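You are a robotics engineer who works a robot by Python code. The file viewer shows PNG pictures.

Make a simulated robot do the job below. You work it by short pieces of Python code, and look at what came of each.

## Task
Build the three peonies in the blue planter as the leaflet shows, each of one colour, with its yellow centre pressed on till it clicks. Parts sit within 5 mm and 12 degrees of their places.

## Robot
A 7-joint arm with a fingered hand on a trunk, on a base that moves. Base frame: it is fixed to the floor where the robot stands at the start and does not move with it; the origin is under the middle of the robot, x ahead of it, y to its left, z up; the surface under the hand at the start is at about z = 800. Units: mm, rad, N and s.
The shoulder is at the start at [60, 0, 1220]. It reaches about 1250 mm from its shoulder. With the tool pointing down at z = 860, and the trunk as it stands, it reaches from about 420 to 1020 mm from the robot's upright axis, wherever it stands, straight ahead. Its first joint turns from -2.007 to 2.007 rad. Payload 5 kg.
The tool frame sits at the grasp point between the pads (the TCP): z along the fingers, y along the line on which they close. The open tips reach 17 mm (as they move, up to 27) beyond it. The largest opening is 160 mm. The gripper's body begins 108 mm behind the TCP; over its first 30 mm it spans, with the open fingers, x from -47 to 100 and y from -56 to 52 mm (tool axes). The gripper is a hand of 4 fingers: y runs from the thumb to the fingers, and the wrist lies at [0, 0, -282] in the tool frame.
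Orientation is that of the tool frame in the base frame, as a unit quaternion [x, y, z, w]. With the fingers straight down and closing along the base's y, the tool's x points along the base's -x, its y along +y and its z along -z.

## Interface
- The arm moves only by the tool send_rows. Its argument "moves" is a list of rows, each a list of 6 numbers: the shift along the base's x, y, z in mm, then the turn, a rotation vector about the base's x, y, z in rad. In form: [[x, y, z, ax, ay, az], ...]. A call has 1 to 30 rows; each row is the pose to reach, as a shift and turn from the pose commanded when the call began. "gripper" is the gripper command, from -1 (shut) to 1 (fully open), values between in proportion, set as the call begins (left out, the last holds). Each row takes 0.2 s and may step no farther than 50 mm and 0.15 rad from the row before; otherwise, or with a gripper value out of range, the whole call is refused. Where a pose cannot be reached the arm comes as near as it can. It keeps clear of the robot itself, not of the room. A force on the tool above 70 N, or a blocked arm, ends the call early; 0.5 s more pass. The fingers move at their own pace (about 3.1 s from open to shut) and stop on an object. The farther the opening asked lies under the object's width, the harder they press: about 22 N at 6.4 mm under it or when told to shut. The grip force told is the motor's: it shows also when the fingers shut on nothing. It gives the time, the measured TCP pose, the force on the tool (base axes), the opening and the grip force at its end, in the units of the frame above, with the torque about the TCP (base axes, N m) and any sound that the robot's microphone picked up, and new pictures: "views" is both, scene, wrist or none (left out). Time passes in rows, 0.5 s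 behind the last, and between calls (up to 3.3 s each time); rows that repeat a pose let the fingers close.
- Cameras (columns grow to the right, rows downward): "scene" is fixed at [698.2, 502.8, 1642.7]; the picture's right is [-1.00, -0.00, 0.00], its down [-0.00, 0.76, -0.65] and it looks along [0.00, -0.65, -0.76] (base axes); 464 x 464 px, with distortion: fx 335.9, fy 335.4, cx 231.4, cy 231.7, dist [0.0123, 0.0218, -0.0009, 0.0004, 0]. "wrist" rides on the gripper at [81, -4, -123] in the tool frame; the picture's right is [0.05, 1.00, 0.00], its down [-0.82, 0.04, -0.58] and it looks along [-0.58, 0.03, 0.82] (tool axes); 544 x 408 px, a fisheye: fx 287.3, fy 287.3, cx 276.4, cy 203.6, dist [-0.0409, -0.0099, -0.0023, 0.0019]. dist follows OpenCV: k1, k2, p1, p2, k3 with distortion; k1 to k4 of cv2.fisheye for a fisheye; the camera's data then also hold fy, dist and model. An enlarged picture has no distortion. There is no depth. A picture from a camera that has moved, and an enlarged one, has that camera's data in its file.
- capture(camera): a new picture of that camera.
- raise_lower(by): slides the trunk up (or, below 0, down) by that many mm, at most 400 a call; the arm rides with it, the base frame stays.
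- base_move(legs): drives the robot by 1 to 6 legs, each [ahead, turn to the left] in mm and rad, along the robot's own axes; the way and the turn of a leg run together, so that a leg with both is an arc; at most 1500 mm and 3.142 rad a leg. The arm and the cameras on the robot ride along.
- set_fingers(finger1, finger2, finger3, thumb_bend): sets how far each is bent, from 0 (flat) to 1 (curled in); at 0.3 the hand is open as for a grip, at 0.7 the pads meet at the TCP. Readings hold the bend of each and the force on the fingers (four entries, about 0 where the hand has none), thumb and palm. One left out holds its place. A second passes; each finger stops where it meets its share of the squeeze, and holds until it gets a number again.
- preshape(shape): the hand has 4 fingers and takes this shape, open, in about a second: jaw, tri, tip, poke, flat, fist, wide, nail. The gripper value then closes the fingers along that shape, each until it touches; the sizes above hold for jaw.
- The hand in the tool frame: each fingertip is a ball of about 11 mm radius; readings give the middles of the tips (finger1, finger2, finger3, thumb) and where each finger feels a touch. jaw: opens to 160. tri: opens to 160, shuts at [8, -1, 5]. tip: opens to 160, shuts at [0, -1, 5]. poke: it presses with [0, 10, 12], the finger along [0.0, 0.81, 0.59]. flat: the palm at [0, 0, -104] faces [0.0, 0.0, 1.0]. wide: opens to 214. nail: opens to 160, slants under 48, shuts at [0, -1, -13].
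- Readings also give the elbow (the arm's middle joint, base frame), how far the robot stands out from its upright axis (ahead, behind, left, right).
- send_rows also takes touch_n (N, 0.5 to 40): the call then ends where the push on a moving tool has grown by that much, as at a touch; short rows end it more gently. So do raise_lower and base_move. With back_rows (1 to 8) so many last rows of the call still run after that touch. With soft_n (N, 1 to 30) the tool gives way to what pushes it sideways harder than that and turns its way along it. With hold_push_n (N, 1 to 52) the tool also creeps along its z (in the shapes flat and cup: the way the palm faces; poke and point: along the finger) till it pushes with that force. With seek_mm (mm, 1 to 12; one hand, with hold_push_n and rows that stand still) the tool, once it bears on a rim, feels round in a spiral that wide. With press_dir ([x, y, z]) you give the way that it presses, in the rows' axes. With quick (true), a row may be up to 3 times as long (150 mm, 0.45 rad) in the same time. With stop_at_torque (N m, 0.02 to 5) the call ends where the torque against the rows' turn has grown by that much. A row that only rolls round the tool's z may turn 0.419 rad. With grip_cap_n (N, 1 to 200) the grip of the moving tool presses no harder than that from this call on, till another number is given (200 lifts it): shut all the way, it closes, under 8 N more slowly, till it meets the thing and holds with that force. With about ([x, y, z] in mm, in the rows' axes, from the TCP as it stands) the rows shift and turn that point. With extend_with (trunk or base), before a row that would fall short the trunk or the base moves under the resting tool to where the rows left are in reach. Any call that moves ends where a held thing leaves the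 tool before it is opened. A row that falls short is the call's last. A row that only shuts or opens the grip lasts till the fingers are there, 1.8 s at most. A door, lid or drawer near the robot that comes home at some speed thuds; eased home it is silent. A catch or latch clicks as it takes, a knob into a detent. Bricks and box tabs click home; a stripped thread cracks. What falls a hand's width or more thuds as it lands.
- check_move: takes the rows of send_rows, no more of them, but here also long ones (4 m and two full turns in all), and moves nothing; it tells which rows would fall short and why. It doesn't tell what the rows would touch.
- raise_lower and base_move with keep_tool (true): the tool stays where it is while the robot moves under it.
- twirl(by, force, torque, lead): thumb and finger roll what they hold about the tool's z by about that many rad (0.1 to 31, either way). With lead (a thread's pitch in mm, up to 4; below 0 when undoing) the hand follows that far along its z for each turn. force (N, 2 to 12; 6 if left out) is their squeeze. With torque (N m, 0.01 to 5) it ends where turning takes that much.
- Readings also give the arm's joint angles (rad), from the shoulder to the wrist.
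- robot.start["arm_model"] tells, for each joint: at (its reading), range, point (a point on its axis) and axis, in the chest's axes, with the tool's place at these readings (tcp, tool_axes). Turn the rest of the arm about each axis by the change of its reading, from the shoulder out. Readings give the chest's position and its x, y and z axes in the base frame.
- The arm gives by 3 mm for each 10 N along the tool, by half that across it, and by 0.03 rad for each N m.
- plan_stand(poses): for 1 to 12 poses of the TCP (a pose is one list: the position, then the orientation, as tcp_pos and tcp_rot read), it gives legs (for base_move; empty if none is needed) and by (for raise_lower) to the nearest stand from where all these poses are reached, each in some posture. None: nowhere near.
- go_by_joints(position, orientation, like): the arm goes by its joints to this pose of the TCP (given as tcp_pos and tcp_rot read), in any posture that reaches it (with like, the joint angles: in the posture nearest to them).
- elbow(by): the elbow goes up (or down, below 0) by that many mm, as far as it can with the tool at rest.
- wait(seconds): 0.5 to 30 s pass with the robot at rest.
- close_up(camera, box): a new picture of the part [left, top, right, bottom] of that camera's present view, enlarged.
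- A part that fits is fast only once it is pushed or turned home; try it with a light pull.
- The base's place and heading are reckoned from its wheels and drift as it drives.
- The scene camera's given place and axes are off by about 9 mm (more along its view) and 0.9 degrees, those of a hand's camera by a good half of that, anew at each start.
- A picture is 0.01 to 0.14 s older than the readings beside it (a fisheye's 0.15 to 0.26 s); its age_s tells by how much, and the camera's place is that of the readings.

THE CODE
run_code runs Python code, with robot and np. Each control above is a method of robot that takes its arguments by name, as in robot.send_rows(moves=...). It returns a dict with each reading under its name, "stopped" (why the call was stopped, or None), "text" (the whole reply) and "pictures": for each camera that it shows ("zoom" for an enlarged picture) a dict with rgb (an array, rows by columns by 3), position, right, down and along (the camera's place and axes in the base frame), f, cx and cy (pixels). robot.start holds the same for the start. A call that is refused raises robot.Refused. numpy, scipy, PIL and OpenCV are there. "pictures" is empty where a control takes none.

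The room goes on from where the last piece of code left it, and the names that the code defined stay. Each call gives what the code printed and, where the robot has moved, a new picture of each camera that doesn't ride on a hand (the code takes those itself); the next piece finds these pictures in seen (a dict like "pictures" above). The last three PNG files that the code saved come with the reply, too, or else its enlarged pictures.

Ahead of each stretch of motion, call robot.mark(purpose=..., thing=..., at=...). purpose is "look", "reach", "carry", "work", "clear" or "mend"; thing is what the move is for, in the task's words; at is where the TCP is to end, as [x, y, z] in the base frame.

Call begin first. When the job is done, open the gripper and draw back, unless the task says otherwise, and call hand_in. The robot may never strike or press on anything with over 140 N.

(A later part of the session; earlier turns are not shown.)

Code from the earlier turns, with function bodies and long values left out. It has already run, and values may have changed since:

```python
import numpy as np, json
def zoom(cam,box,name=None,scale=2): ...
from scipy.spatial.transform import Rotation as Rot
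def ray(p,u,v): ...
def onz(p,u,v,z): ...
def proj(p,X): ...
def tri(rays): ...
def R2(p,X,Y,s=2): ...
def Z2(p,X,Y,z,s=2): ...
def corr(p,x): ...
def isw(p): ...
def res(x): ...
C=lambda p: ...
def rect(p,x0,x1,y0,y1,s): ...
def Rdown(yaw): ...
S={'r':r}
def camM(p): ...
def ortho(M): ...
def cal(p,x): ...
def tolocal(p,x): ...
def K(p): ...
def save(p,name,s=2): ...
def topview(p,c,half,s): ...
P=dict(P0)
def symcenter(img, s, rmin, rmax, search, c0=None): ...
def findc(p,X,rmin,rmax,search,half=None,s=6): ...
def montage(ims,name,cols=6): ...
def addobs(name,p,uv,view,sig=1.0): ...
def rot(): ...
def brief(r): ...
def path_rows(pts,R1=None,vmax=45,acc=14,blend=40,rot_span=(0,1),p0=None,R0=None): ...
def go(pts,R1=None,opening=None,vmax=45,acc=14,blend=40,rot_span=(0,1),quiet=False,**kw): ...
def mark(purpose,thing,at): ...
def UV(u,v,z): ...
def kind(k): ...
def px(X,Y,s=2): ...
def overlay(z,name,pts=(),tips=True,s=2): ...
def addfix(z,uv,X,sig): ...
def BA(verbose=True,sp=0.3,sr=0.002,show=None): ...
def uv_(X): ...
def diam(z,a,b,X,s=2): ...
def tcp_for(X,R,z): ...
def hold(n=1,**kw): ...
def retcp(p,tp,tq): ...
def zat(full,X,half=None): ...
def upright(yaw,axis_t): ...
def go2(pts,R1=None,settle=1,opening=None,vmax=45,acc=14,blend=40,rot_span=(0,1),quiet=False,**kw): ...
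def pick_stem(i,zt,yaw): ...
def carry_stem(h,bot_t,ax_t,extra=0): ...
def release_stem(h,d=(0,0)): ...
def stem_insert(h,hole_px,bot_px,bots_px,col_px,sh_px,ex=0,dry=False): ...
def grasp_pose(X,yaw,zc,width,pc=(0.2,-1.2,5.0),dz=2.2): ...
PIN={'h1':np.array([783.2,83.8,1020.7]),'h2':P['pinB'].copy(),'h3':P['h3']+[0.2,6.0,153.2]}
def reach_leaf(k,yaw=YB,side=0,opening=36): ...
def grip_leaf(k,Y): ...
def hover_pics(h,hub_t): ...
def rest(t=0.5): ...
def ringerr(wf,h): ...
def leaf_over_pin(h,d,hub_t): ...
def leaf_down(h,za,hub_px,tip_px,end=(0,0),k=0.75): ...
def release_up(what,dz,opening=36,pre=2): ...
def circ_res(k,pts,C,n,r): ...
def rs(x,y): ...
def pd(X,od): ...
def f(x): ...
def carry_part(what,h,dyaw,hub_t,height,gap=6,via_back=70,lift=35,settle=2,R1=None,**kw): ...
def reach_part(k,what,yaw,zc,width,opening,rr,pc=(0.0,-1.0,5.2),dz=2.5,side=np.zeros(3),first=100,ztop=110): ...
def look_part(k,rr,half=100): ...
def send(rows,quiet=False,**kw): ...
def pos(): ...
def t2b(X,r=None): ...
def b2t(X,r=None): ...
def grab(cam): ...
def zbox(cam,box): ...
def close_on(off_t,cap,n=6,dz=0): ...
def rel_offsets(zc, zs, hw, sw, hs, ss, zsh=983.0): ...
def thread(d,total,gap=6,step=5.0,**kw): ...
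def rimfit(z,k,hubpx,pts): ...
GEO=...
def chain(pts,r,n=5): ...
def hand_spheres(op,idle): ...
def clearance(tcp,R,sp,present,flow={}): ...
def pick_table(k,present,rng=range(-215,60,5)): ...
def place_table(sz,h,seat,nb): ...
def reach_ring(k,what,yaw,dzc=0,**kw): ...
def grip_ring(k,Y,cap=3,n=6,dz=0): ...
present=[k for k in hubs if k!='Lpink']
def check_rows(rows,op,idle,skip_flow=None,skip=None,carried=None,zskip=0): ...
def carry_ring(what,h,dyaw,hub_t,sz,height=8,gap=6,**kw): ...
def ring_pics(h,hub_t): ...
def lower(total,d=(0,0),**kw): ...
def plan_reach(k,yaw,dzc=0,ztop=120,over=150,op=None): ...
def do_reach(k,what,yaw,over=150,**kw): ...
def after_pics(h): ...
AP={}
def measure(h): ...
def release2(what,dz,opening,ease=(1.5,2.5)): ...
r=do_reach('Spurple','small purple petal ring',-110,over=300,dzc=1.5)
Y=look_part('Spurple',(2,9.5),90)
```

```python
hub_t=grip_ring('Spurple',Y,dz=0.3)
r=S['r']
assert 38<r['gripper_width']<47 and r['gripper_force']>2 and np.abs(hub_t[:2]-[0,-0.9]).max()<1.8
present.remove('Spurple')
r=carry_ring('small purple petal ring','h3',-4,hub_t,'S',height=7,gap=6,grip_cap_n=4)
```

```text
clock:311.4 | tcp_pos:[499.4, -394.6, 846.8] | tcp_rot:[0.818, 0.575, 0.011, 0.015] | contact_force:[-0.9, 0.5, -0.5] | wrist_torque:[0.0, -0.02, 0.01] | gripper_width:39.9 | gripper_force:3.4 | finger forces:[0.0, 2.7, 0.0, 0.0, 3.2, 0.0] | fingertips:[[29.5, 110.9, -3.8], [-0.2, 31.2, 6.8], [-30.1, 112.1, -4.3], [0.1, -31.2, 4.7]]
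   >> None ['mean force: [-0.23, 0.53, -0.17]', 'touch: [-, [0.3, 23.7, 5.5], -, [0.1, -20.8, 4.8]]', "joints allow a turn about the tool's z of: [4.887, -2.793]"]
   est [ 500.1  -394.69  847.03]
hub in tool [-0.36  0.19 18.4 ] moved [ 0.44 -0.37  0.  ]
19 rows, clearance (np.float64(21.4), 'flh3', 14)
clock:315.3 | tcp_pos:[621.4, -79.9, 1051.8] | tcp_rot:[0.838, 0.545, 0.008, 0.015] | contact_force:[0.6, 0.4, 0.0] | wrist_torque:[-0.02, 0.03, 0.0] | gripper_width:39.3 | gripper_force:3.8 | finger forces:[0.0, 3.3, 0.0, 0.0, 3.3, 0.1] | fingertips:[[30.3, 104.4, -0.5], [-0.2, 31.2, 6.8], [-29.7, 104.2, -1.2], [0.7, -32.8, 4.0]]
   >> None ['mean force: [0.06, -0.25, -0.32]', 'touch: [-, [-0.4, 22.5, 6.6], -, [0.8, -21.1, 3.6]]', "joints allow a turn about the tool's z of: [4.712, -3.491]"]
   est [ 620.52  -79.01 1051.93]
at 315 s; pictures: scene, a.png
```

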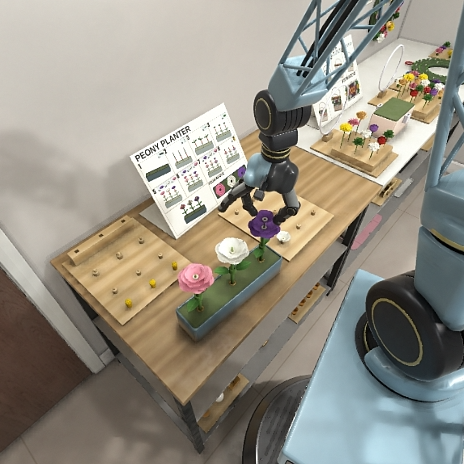

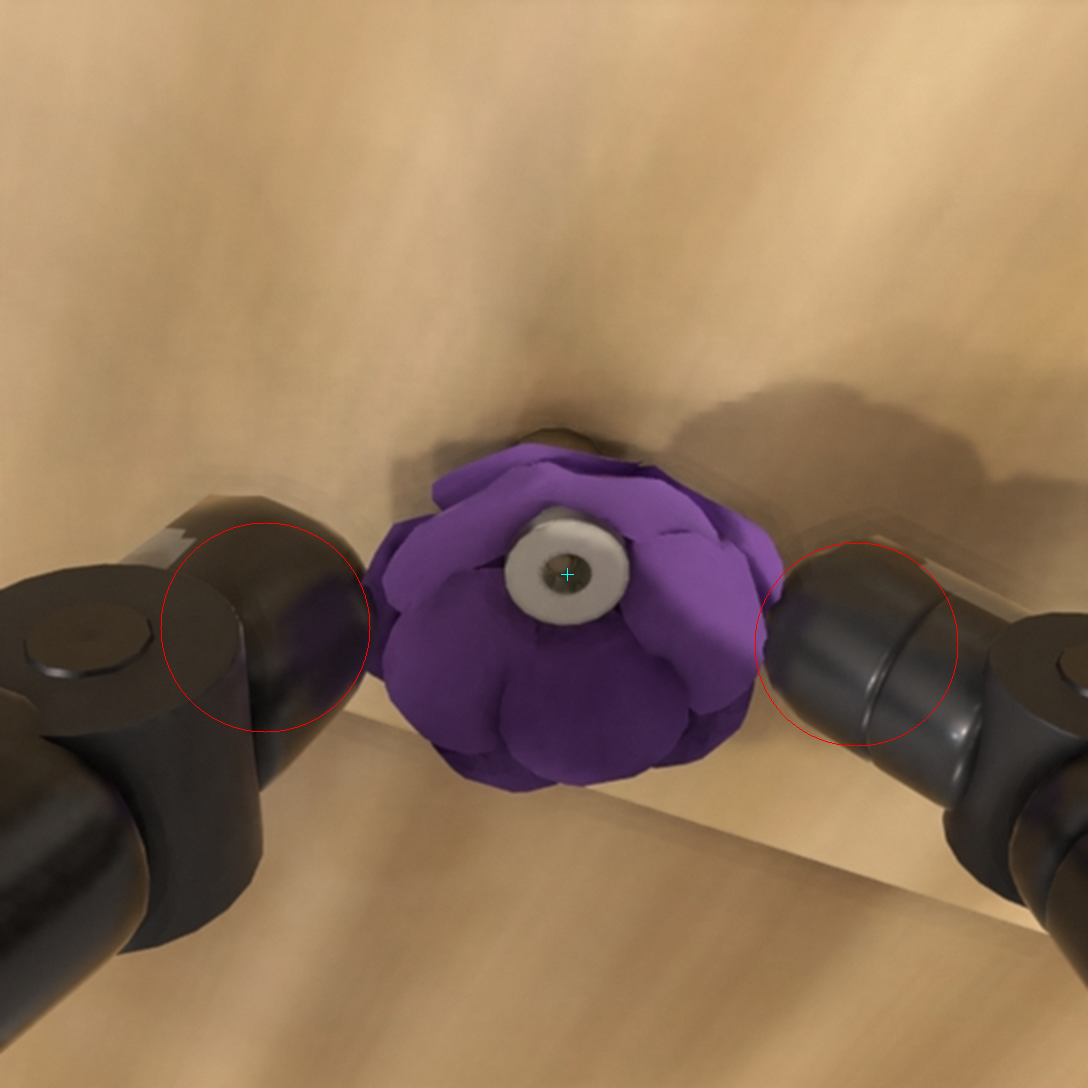

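```python
wf,sf,za,zs=measure('h3')
```

```text
wrist hub [ 621.07  -80.15 1033.54] [-0.77  0.34 18.41]
scene hub [ 620.78  -80.63 1033.54] PIN [ 620.8  -79.3 1020.6]
at 315 s; pictures: a.png, b.png
```

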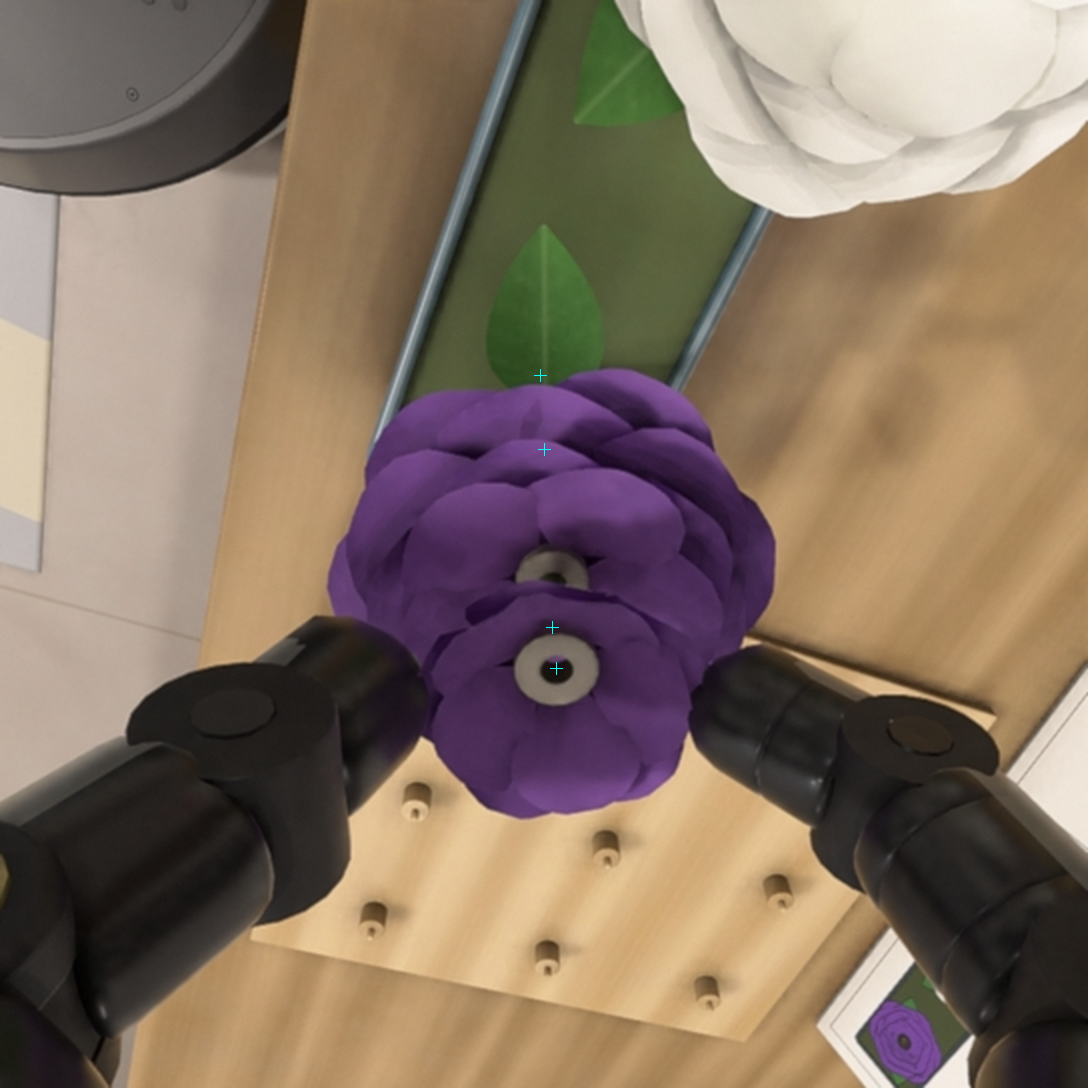

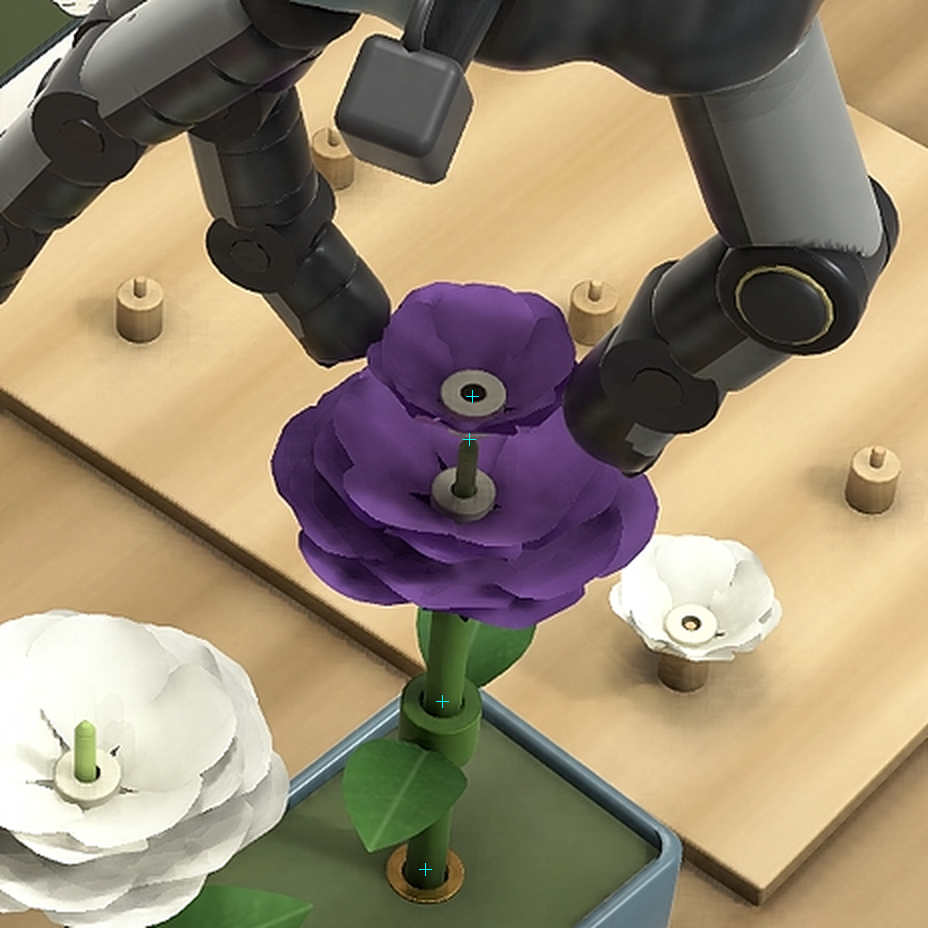

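```python
tot=pos()[2]-1037.0
mark('carry','small purple petal ring',pos()+[-0.1,0.9,-tot])
r=thread((-0.1,0.9),tot)
print(r['contact_force'],r['finger forces'])
wf,sf,za,zs=ring_pics('h3',hub_t)
```

```text
clock:317.5 | tcp_pos:[621.6, -77.5, 1038.3] | tcp_rot:[0.838, 0.545, 0.008, 0.015] | contact_force:[-0.5, -0.4, 1.7] | wrist_torque:[-0.01, 0.0, 0.01] | gripper_width:39.3 | gripper_force:4.2 | finger forces:[0.0, 3.8, 0.0, 0.0, 3.8, 0.0] | fingertips:[[30.3, 104.4, -0.5], [-0.2, 31.2, 6.8], [-29.7, 104.2, -1.2], [0.7, -32.8, 4.0]]
   >> None ['touch: [-, [-0.5, 24.1, 7.2], -, [-0.8, -21.7, 5.7]]', "joints allow a turn about the tool's z of: [4.712, -3.491]"]
   est [ 620.78  -77.93 1037.39]
[-0.5, -0.4, 1.7] [0.0, 3.8, 0.0, 0.0, 3.8, 0.0]
at 318 s; pictures: scene, a.png, b.png
```

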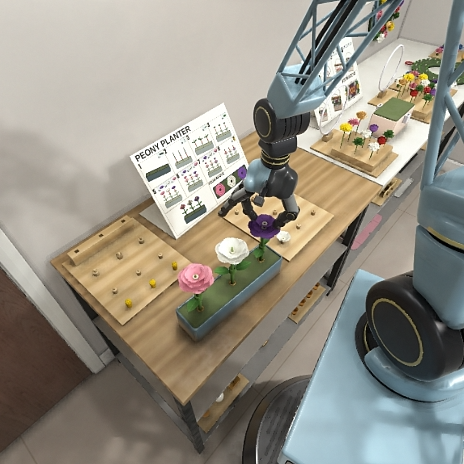

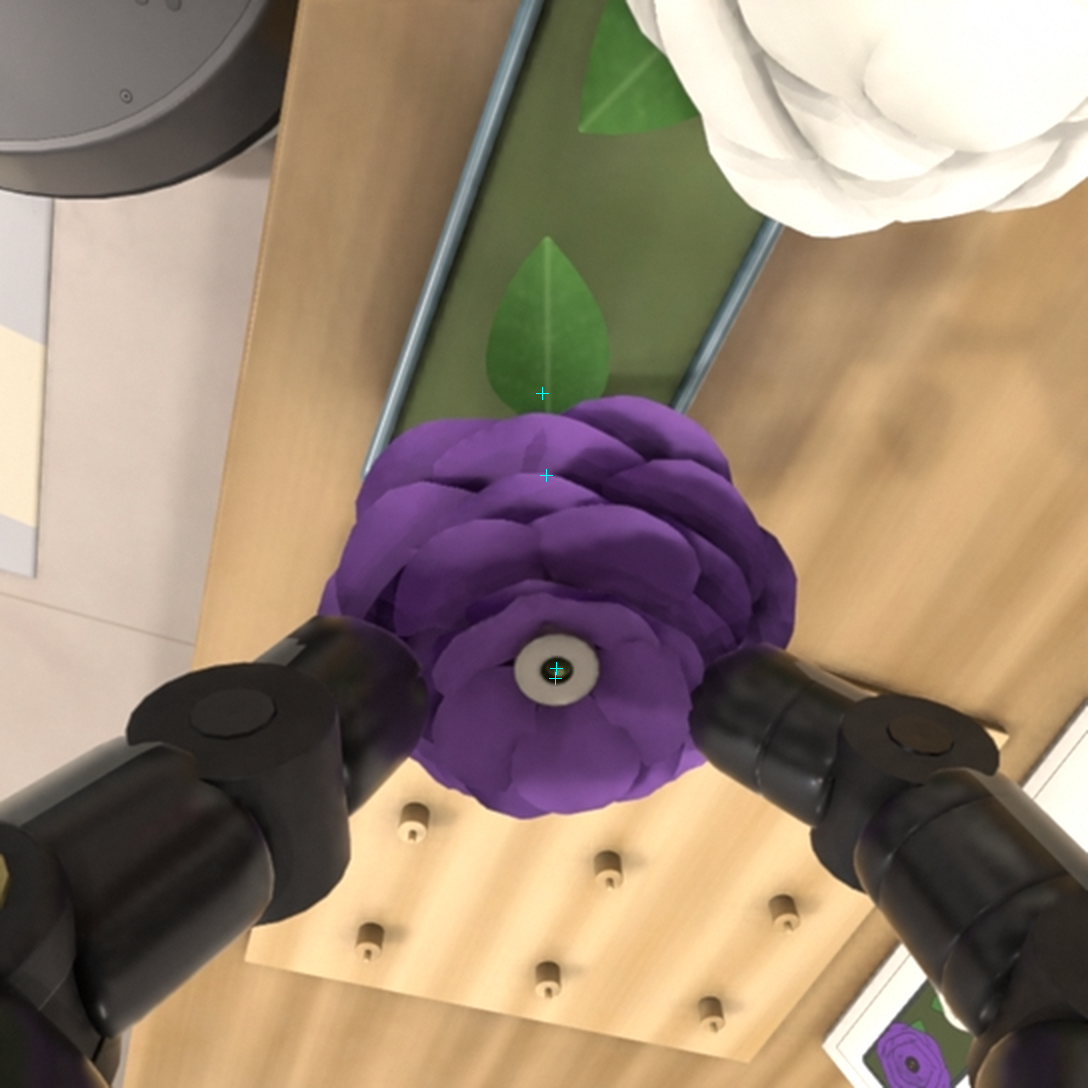

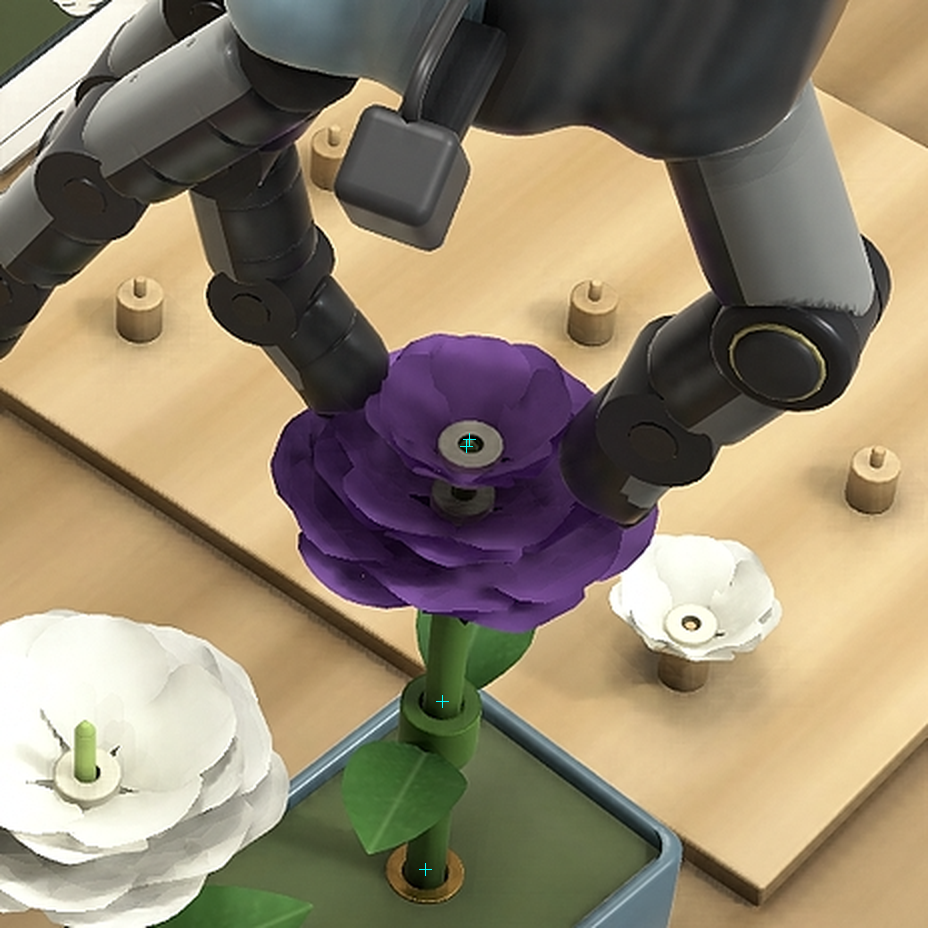

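```python
r=release2('small purple petal ring',40,58,ease=(0.2,0.6))
AP['Spurple']=after_pics('h3')
def plan_reach2(k,yaw,dzc,frac=1.0,span=(0,0.45),extra=0):
    G=GEO[k[0]]
    g,Rg=grasp_pose(P[k],yaw,P[k][2]+G['zr']+dzc,G['w'],pc=(0.0,-1.0,5.2),dz=2.5)
    g=g+[0.7,-1.2,0]
    p=pos(); a=g.copy(); a[2]=p[2]+2
    rows=path_rows([a,g],Rg,42,10,[70],span)
    return (rows+[rows[-1]]*2)[:30],g
for yaw in (-180,-110,-108):
    rows,g=plan_reach2('Swhite',yaw,1.5); print(yaw,len(rows),check_rows(rows,58,0,skip='Swhite'),check_rows(rows,58,1,skip='Swhite'))
```

```text
clock:320.2 | tcp_pos:[621.3, -77.6, 1078.8] | tcp_rot:[0.838, 0.545, 0.009, 0.017] | contact_force:[-0.5, 0.5, 0.0] | wrist_torque:[-0.03, 0.0, 0.01] | gripper_width:58.0 | gripper_force:0.1 | finger forces:[0.1, 0.0, 0.0, 0.1, 0.0, 0.1] | fingertips:[[30.7, 119.4, -9.5], [0.5, 39.8, 6.7], [-30.4, 124.6, -14.3], [-0.1, -41.8, 4.6]]
   >> None ["joints allow a turn about the tool's z of: [3.84, -3.491]"]
   est [ 620.93  -77.83 1077.81]
-180 24 (np.float64(25.1), 'flh3', 18) (np.float64(20.7), 'pegLwhite', 21)
-110 14 (np.float64(0.2), 'flh3', 9) (np.float64(0.2), 'flh3', 9)
-108 14 (np.float64(2.3), 'flh3', 8) (np.float64(2.3), 'flh3', 8)
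at 320 s; pictures: scene, b.png, c.png
```

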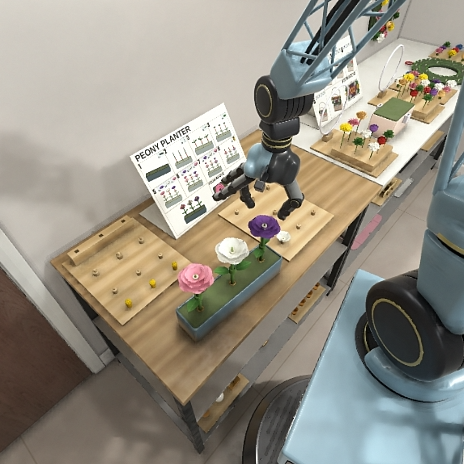

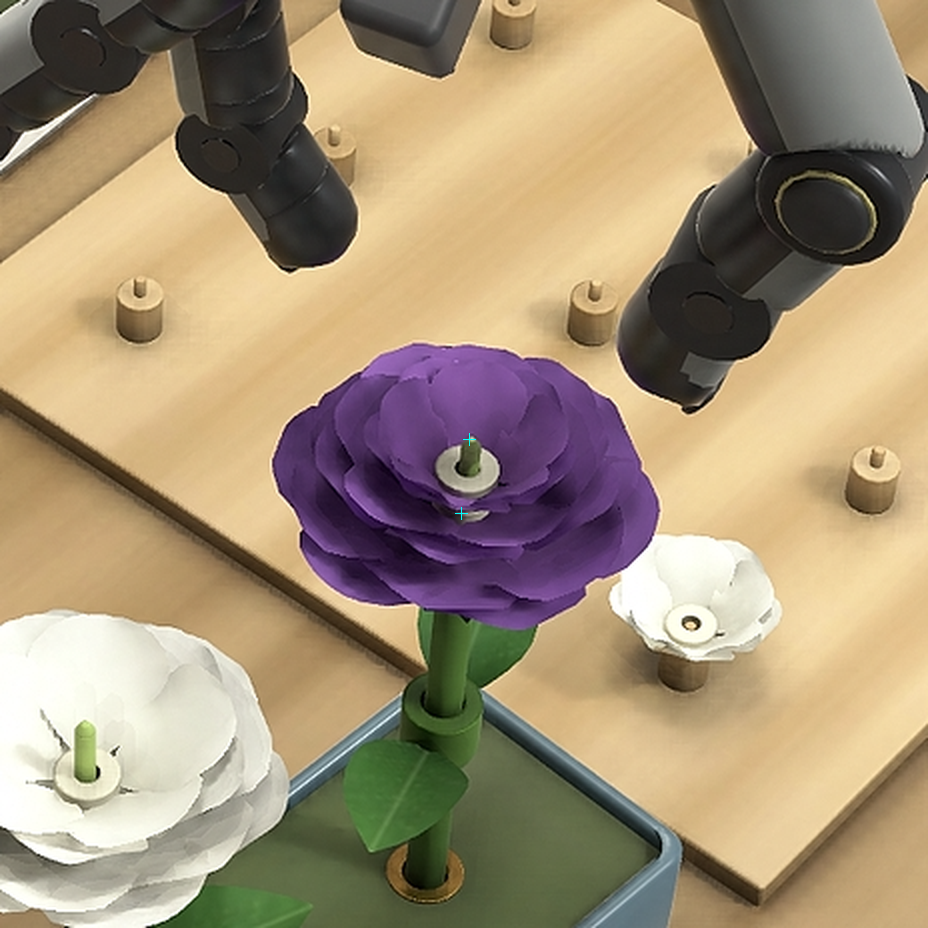

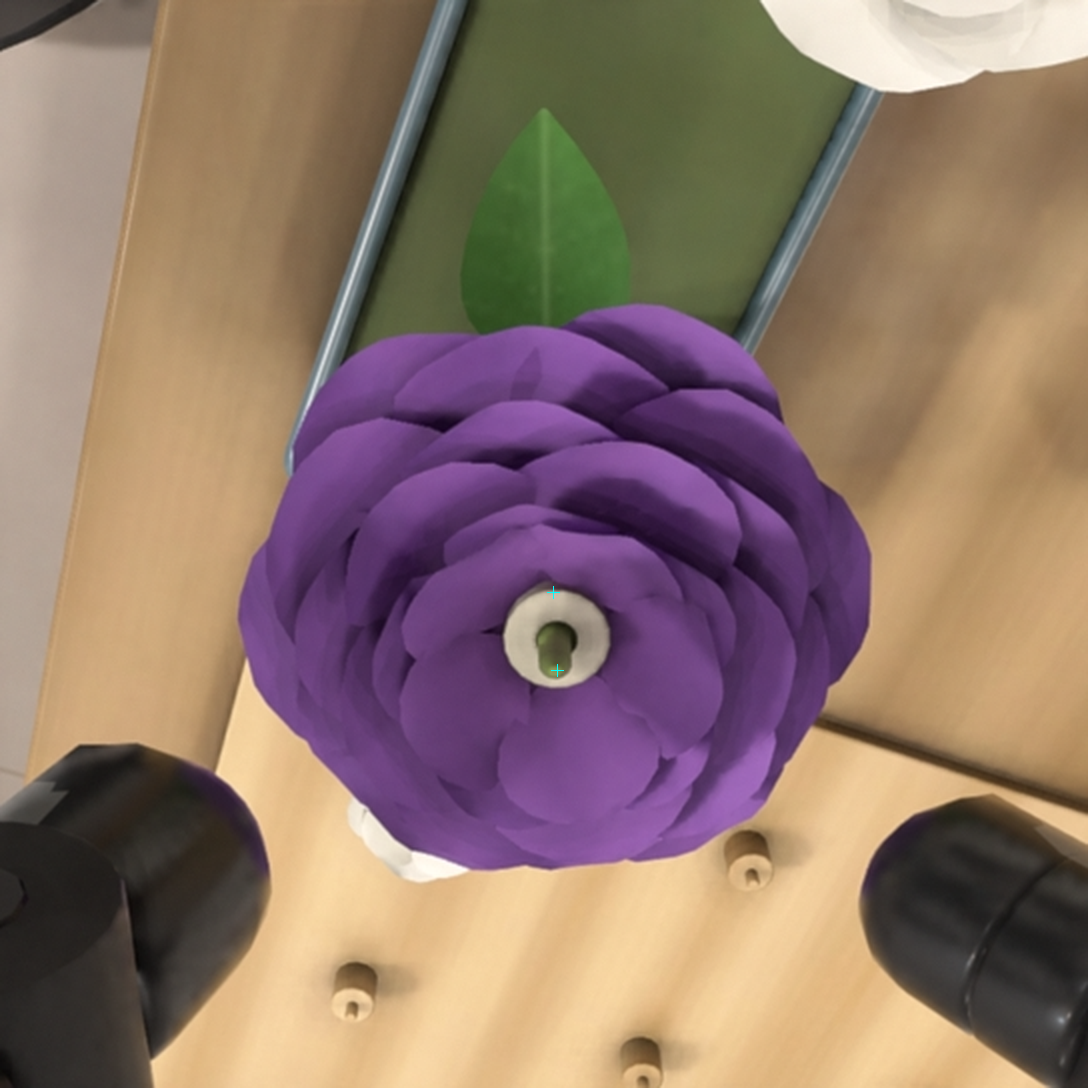

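```python
best=None
for sp in (0.75,0.65,0.55,0.45):
    rows,g=plan_reach2('Swhite',-180,1.5,span=(0,sp)); w_=check_rows(rows,58,0,skip='Swhite'); print(sp,len(rows),w_)
    if best is None and w_[0]>18: best=(rows,g)
rows,g=best
mark('reach','small white petal ring',g)
r=send(rows)
```

```text
0.75 17 (np.float64(25.1), 'flh3', 11)
0.65 18 (np.float64(25.1), 'flh3', 12)
0.55 21 (np.float64(25.1), 'flh3', 15)
0.45 24 (np.float64(25.1), 'flh3', 18)
clock:323.7 | tcp_pos:[542.3, -196.2, 845.9] | tcp_rot:[1.0, 0.002, -0.001, 0.017] | contact_force:[0.3, 0.4, 0.2] | wrist_torque:[-0.03, -0.01, 0.03] | gripper_width:58.0 | gripper_force:0.3 | finger forces:[0.0, 0.0, 0.1, 0.0, 0.0, 0.1] | fingertips:[[30.7, 119.4, -9.5], [0.5, 39.8, 6.7], [-30.4, 124.6, -14.3], [-0.1, -41.8, 4.6]]
   >> None ['mean force: [0.32, -0.25, -0.13]', "joints allow a turn about the tool's z of: [3.84, -4.538]"]
   est [ 542.68 -195.78  846.8 ]
at 324 s; pictures: scene
```

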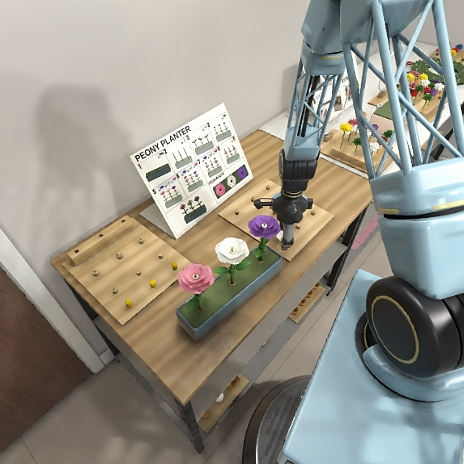

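```python
Y=look_part('Swhite',(2,9.5),90)
```

```text
seen-model [ 0.06 -0.83  0.  ] in tool [-0.43 -1.96 18.09]
at 324 s; pictures: a.png
```

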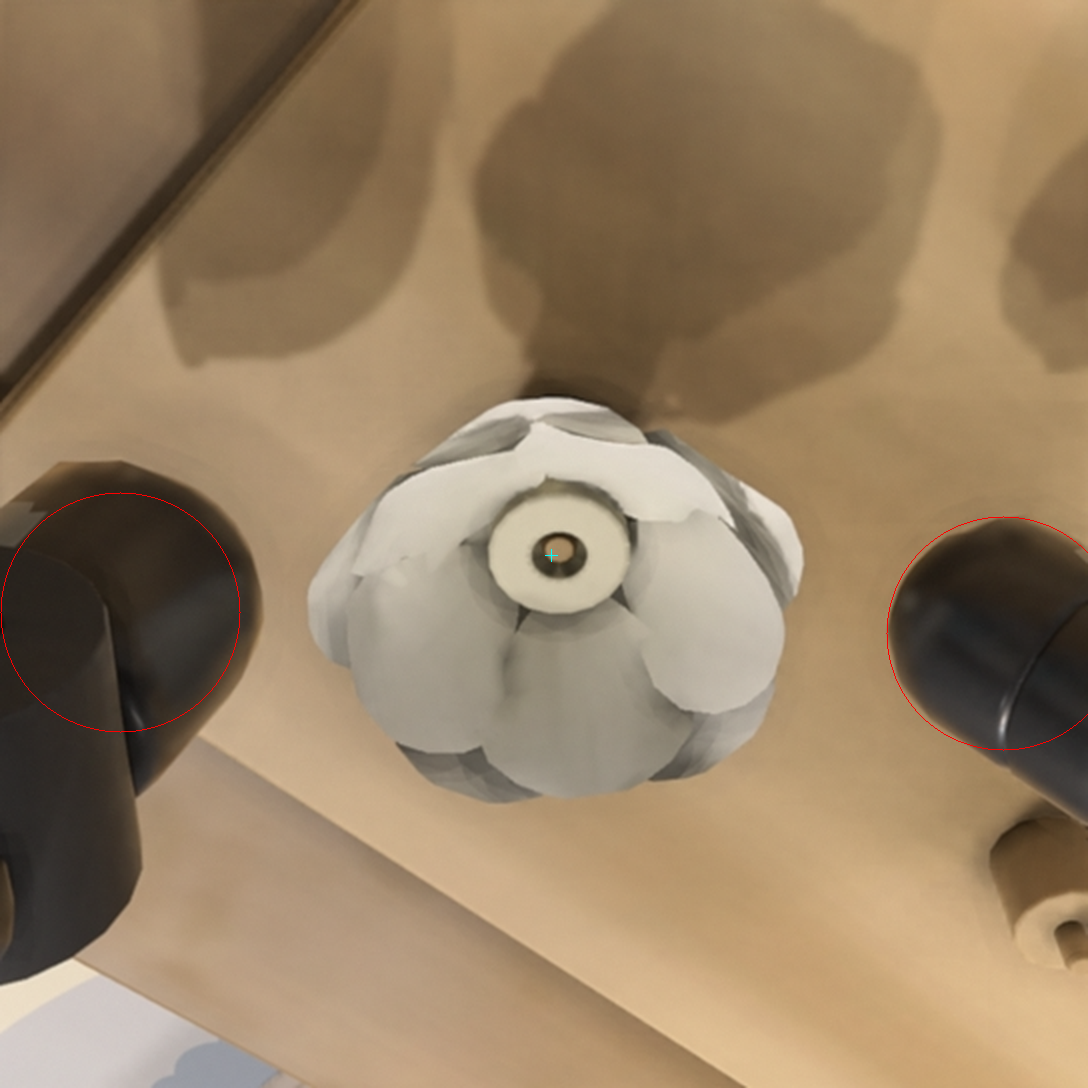

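```python
hub_t=grip_ring('Swhite',Y,dz=0.4)
r=S['r']
assert 38<r['gripper_width']<47 and r['gripper_force']>2 and np.abs(hub_t[:2]-[0,-0.9]).max()<1.8
present.remove('Swhite')
R1=Rot.from_euler('z',68,degrees=True)*rot(); t=PIN['h2']+[0,0,13]-R1.apply(hub_t); p=pos()
a=p.copy(); a[2]=t[2]+32; b=t+[0,0,32]
for sp in ((0.25,0.88),(0.3,0.9),(0.4,0.92)):
    rows=[[0,0,2.5,0,0,0]]+path_rows([a,b,t],R1,42,9,[70,28],sp); rows=(rows+[rows[-1]]*2)[:30]
    print(sp,len(rows),check_rows(rows,43,1,skip_flow='h2',carried=(23.4,hub_t)))
```

```text
clock:325.8 | tcp_pos:[541.2, -193.6, 848.5] | tcp_rot:[1.0, 0.002, -0.001, 0.017] | contact_force:[-0.9, -0.7, 0.0] | wrist_torque:[0.01, -0.01, -0.03] | gripper_width:43.0 | gripper_force:2.7 | finger forces:[0.0, 2.5, 0.1, 0.1, 2.8, 0.0] | fingertips:[[30.1, 112.1, -6.2], [-0.3, 32.2, 6.0], [-30.6, 112.1, -4.4], [0.0, -34.4, 4.1]]
   >> None ['mean force: [-0.35, 0.03, -0.41]', 'touch: [-, [1.6, 24.6, 7.7], -, [-1.9, -21.5, 4.0]]', "joints allow a turn about the tool's z of: [3.84, -4.538]"]
   est [ 541.97 -194.38  847.59]
hub in tool [-0.23 -0.58 18.93] moved [-0.5 -0.   0. ]
(0.25, 0.88) 21 (np.float64(20.9), 'flh2', 16)
(0.3, 0.9) 21 (np.float64(20.9), 'flh2', 16)
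(0.4, 0.92) 24 (np.float64(24.4), 'flh2', 18)
at 326 s; pictures: scene, a.png
```

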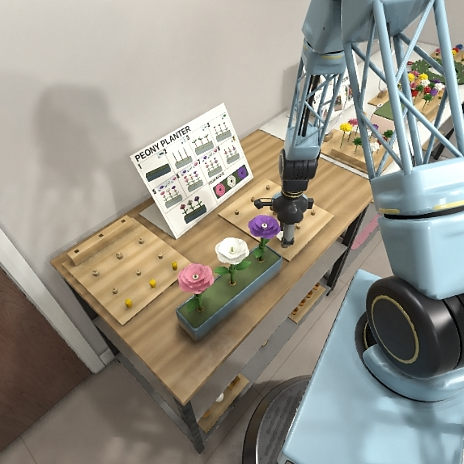

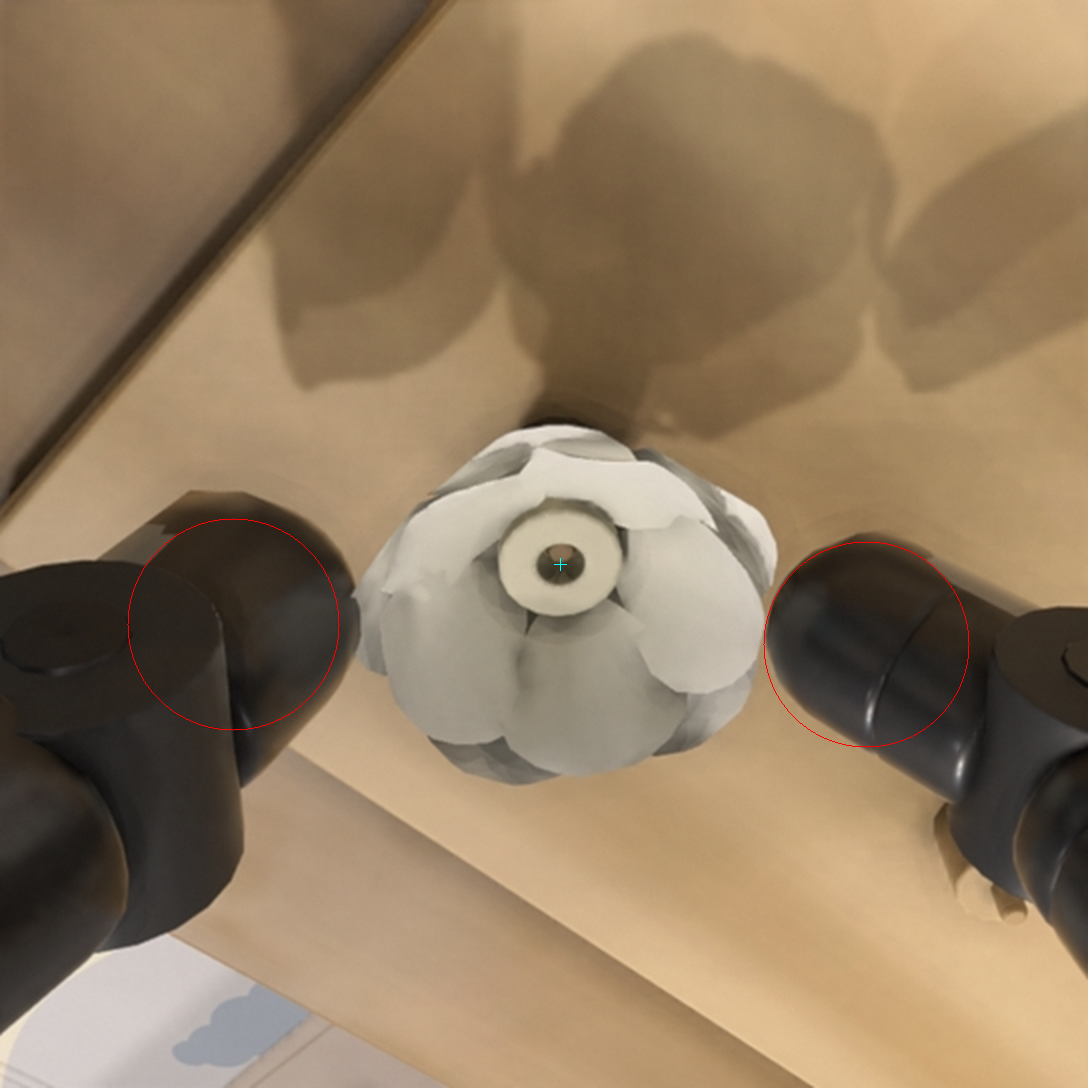

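```python
rows=[[0,0,2.5,0,0,0]]+path_rows([a,b,t],R1,42,9,[70,28],(0.3,0.9)); rows=(rows+[rows[-1]]*2)[:30]
mark('carry','small white petal ring',t)
r=send(rows,grip_cap_n=4)
```

```text
clock:330.1 | tcp_pos:[703.8, -0.2, 1053.3] | tcp_rot:[0.828, 0.56, 0.011, 0.013] | contact_force:[-0.1, -0.1, -0.4] | wrist_torque:[0.01, -0.01, 0.02] | gripper_width:42.9 | gripper_force:3.9 | finger forces:[0.0, 2.8, 0.0, 0.1, 3.1, 0.0] | fingertips:[[30.5, 105.4, -0.9], [-0.3, 32.2, 6.0], [-29.8, 107.3, -1.0], [0.0, -34.4, 4.1]]
   >> None ['mean force: [0.17, 0.24, -0.41]', 'touch: [-, [2.9, 24.0, 8.3], -, [-1.6, -22.9, 3.8]]', "joints allow a turn about the tool's z of: [4.538, -3.84]"]
   est [ 702.99    0.97 1052.7 ]
at 330 s; pictures: scene
```

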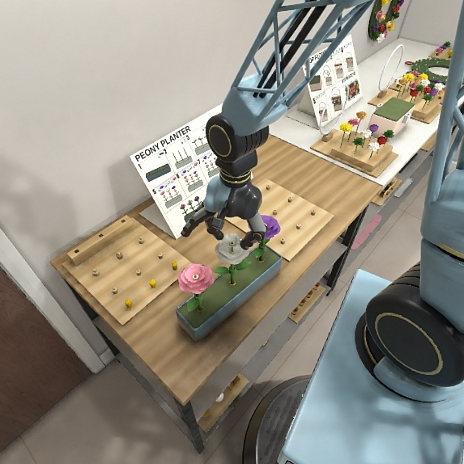

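```python
wf,sf,za,zs=measure('h2')
```

```text
wrist hub [ 703.03    1.01 1033.76] [-0.02 -0.62 18.93]
scene hub [ 703.2     1.05 1033.76] PIN [ 702.6    1.2 1020.5]
at 330 s; pictures: a.png, b.png
```

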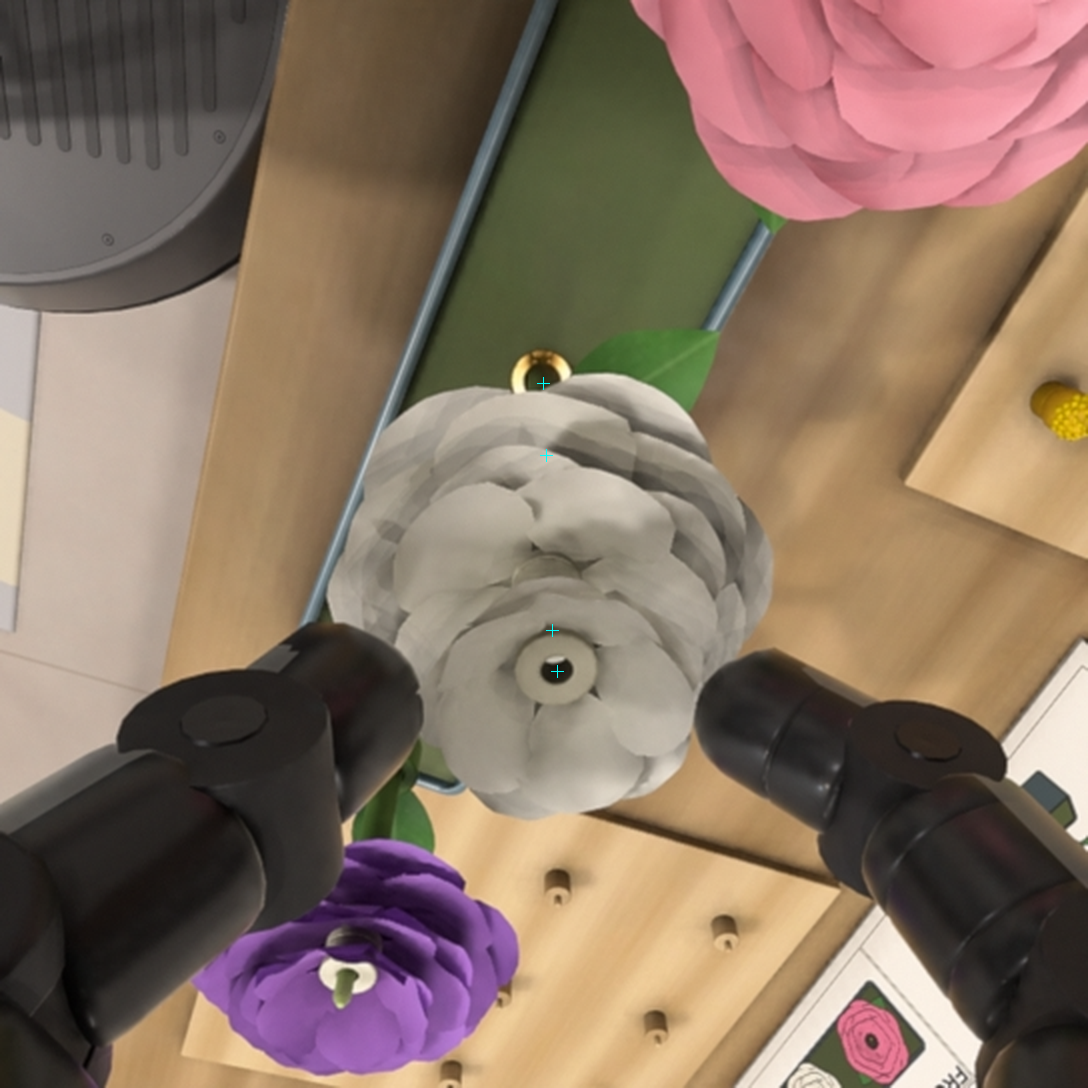

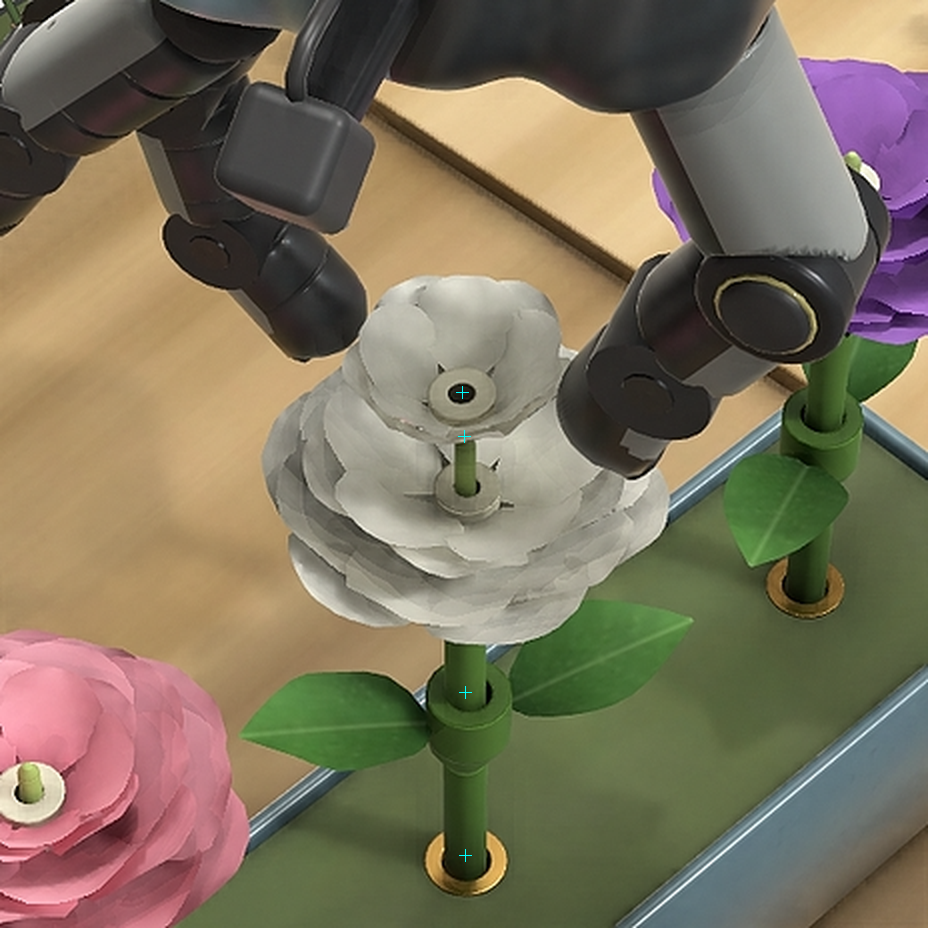

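```python
tot=pos()[2]-1037.5
mark('carry','small white petal ring',pos()+[-0.5,0.1,-tot])
r=thread((-0.5,0.1),tot)
print(r['contact_force'],r['finger forces'])
wf,sf,za,zs=ring_pics('h2',hub_t)
```

```text
clock:332.2 | tcp_pos:[702.6, 1.4, 1037.4] | tcp_rot:[0.828, 0.56, 0.01, 0.014] | contact_force:[-0.5, -0.3, 3.7] | wrist_torque:[-0.05, -0.01, 0.05] | gripper_width:42.9 | gripper_force:4.4 | finger forces:[0.1, 5.1, 0.0, 0.0, 4.9, 0.0] | fingertips:[[30.5, 105.4, -0.9], [-0.3, 32.2, 6.0], [-29.8, 107.3, -1.0], [0.0, -34.4, 4.1]]
   >> None ['touch: [-, [1.3, 27.3, 11.9], -, [-2.4, -25.5, 7.4]]', "joints allow a turn about the tool's z of: [4.538, -3.84]"]
   est [ 702.52    1.17 1037.47]
[-0.5, -0.3, 3.7] [0.1, 5.1, 0.0, 0.0, 4.9, 0.0]
at 332 s; pictures: scene, a.png, b.png
```

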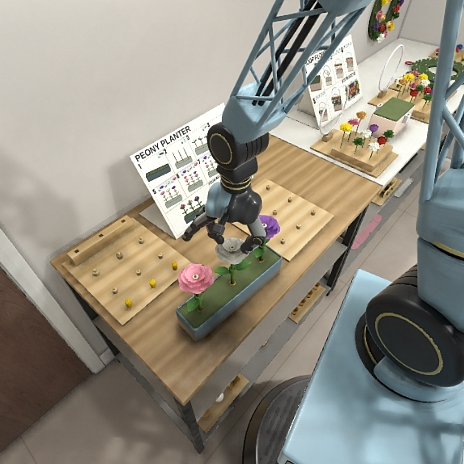

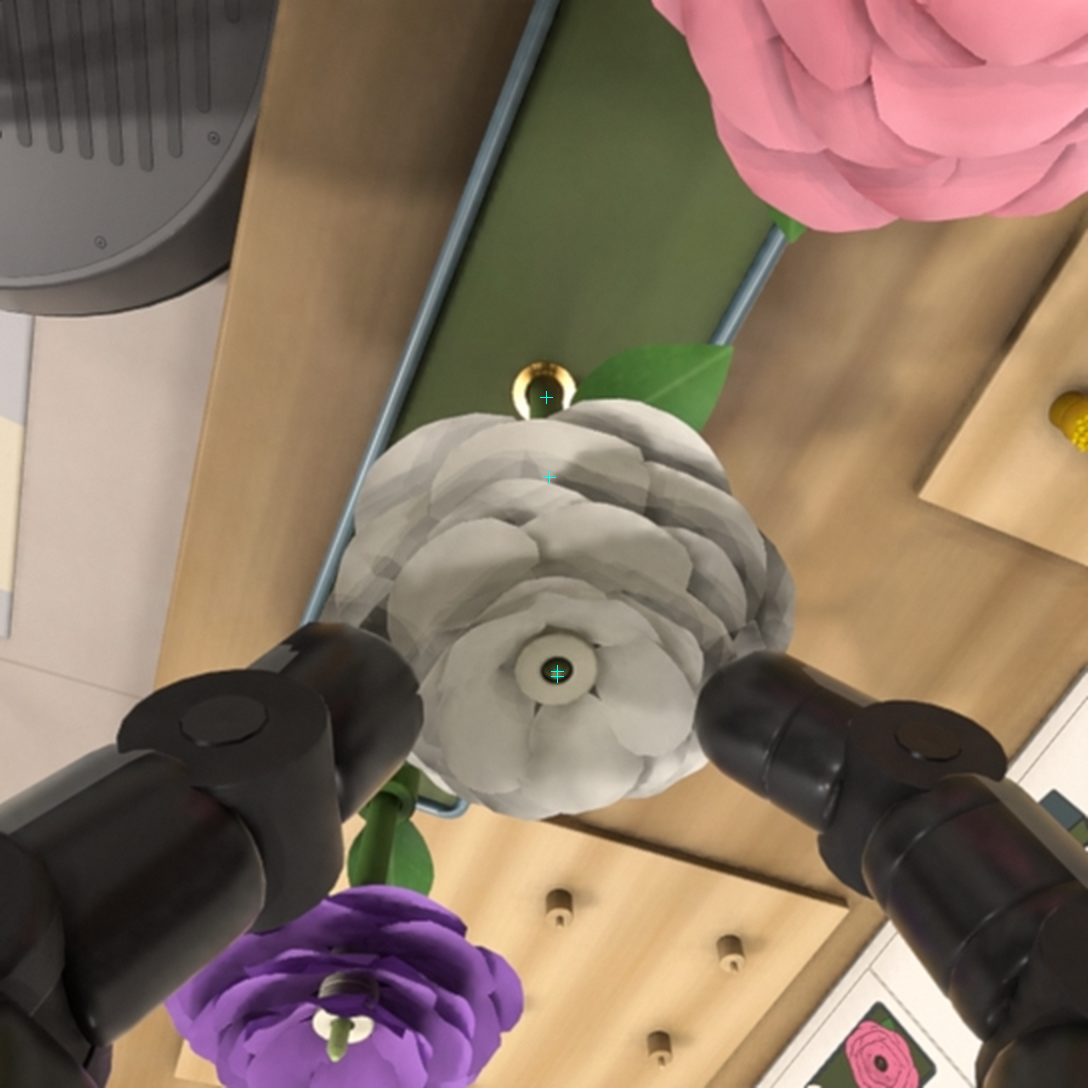

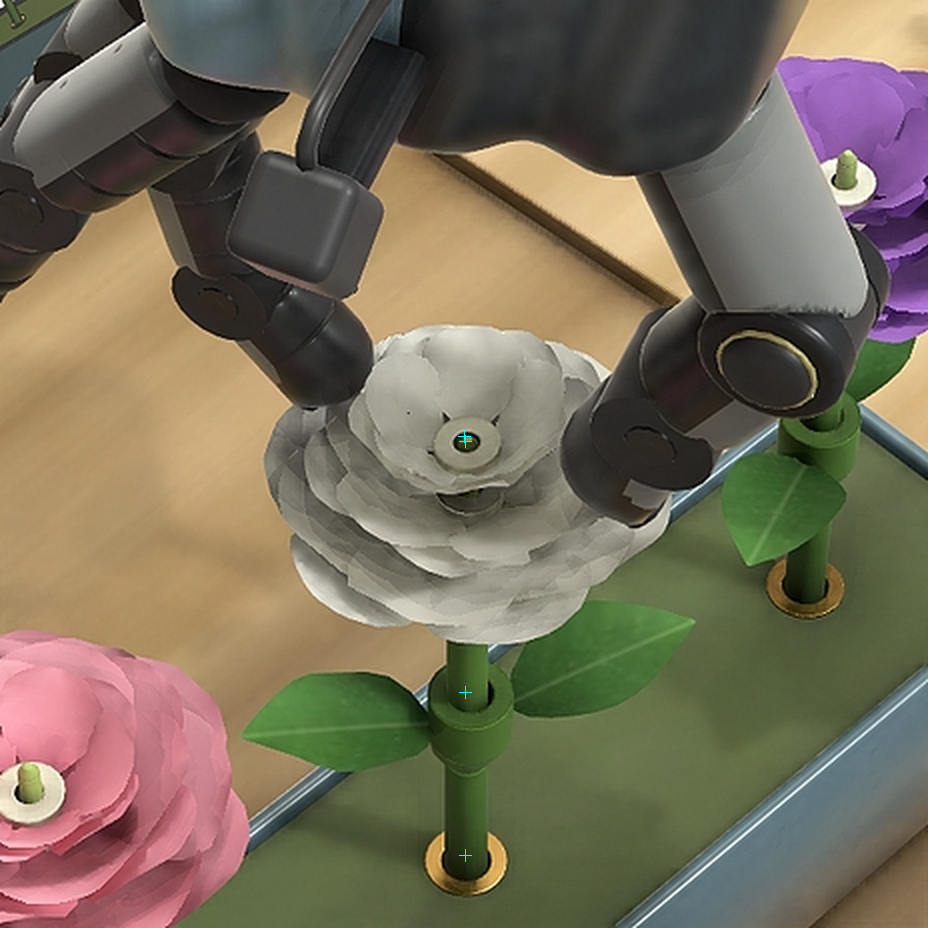

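```python
r=release2('small white petal ring',42,58,ease=(1.2,1.8))
AP['Swhite']=after_pics('h2')
```

```text
clock:333.8 | tcp_pos:[702.0, 1.2, 1078.7] | tcp_rot:[0.828, 0.56, 0.011, 0.013] | contact_force:[-1.0, -0.1, 0.5] | wrist_torque:[-0.03, -0.01, 0.01] | gripper_width:57.3 | gripper_force:0.2 | finger forces:[0.1, 0.1, 0.1, 0.0, 0.1, 0.0] | fingertips:[[30.1, 123.8, -13.4], [-0.4, 39.4, 5.8], [-30.1, 123.4, -14.2], [0.1, -41.0, 4.4]]
   >> None ["joints allow a turn about the tool's z of: [3.491, -3.84]"]
   est [ 702.37    1.18 1079.24]
at 334 s; pictures: scene, b.png, c.png
```

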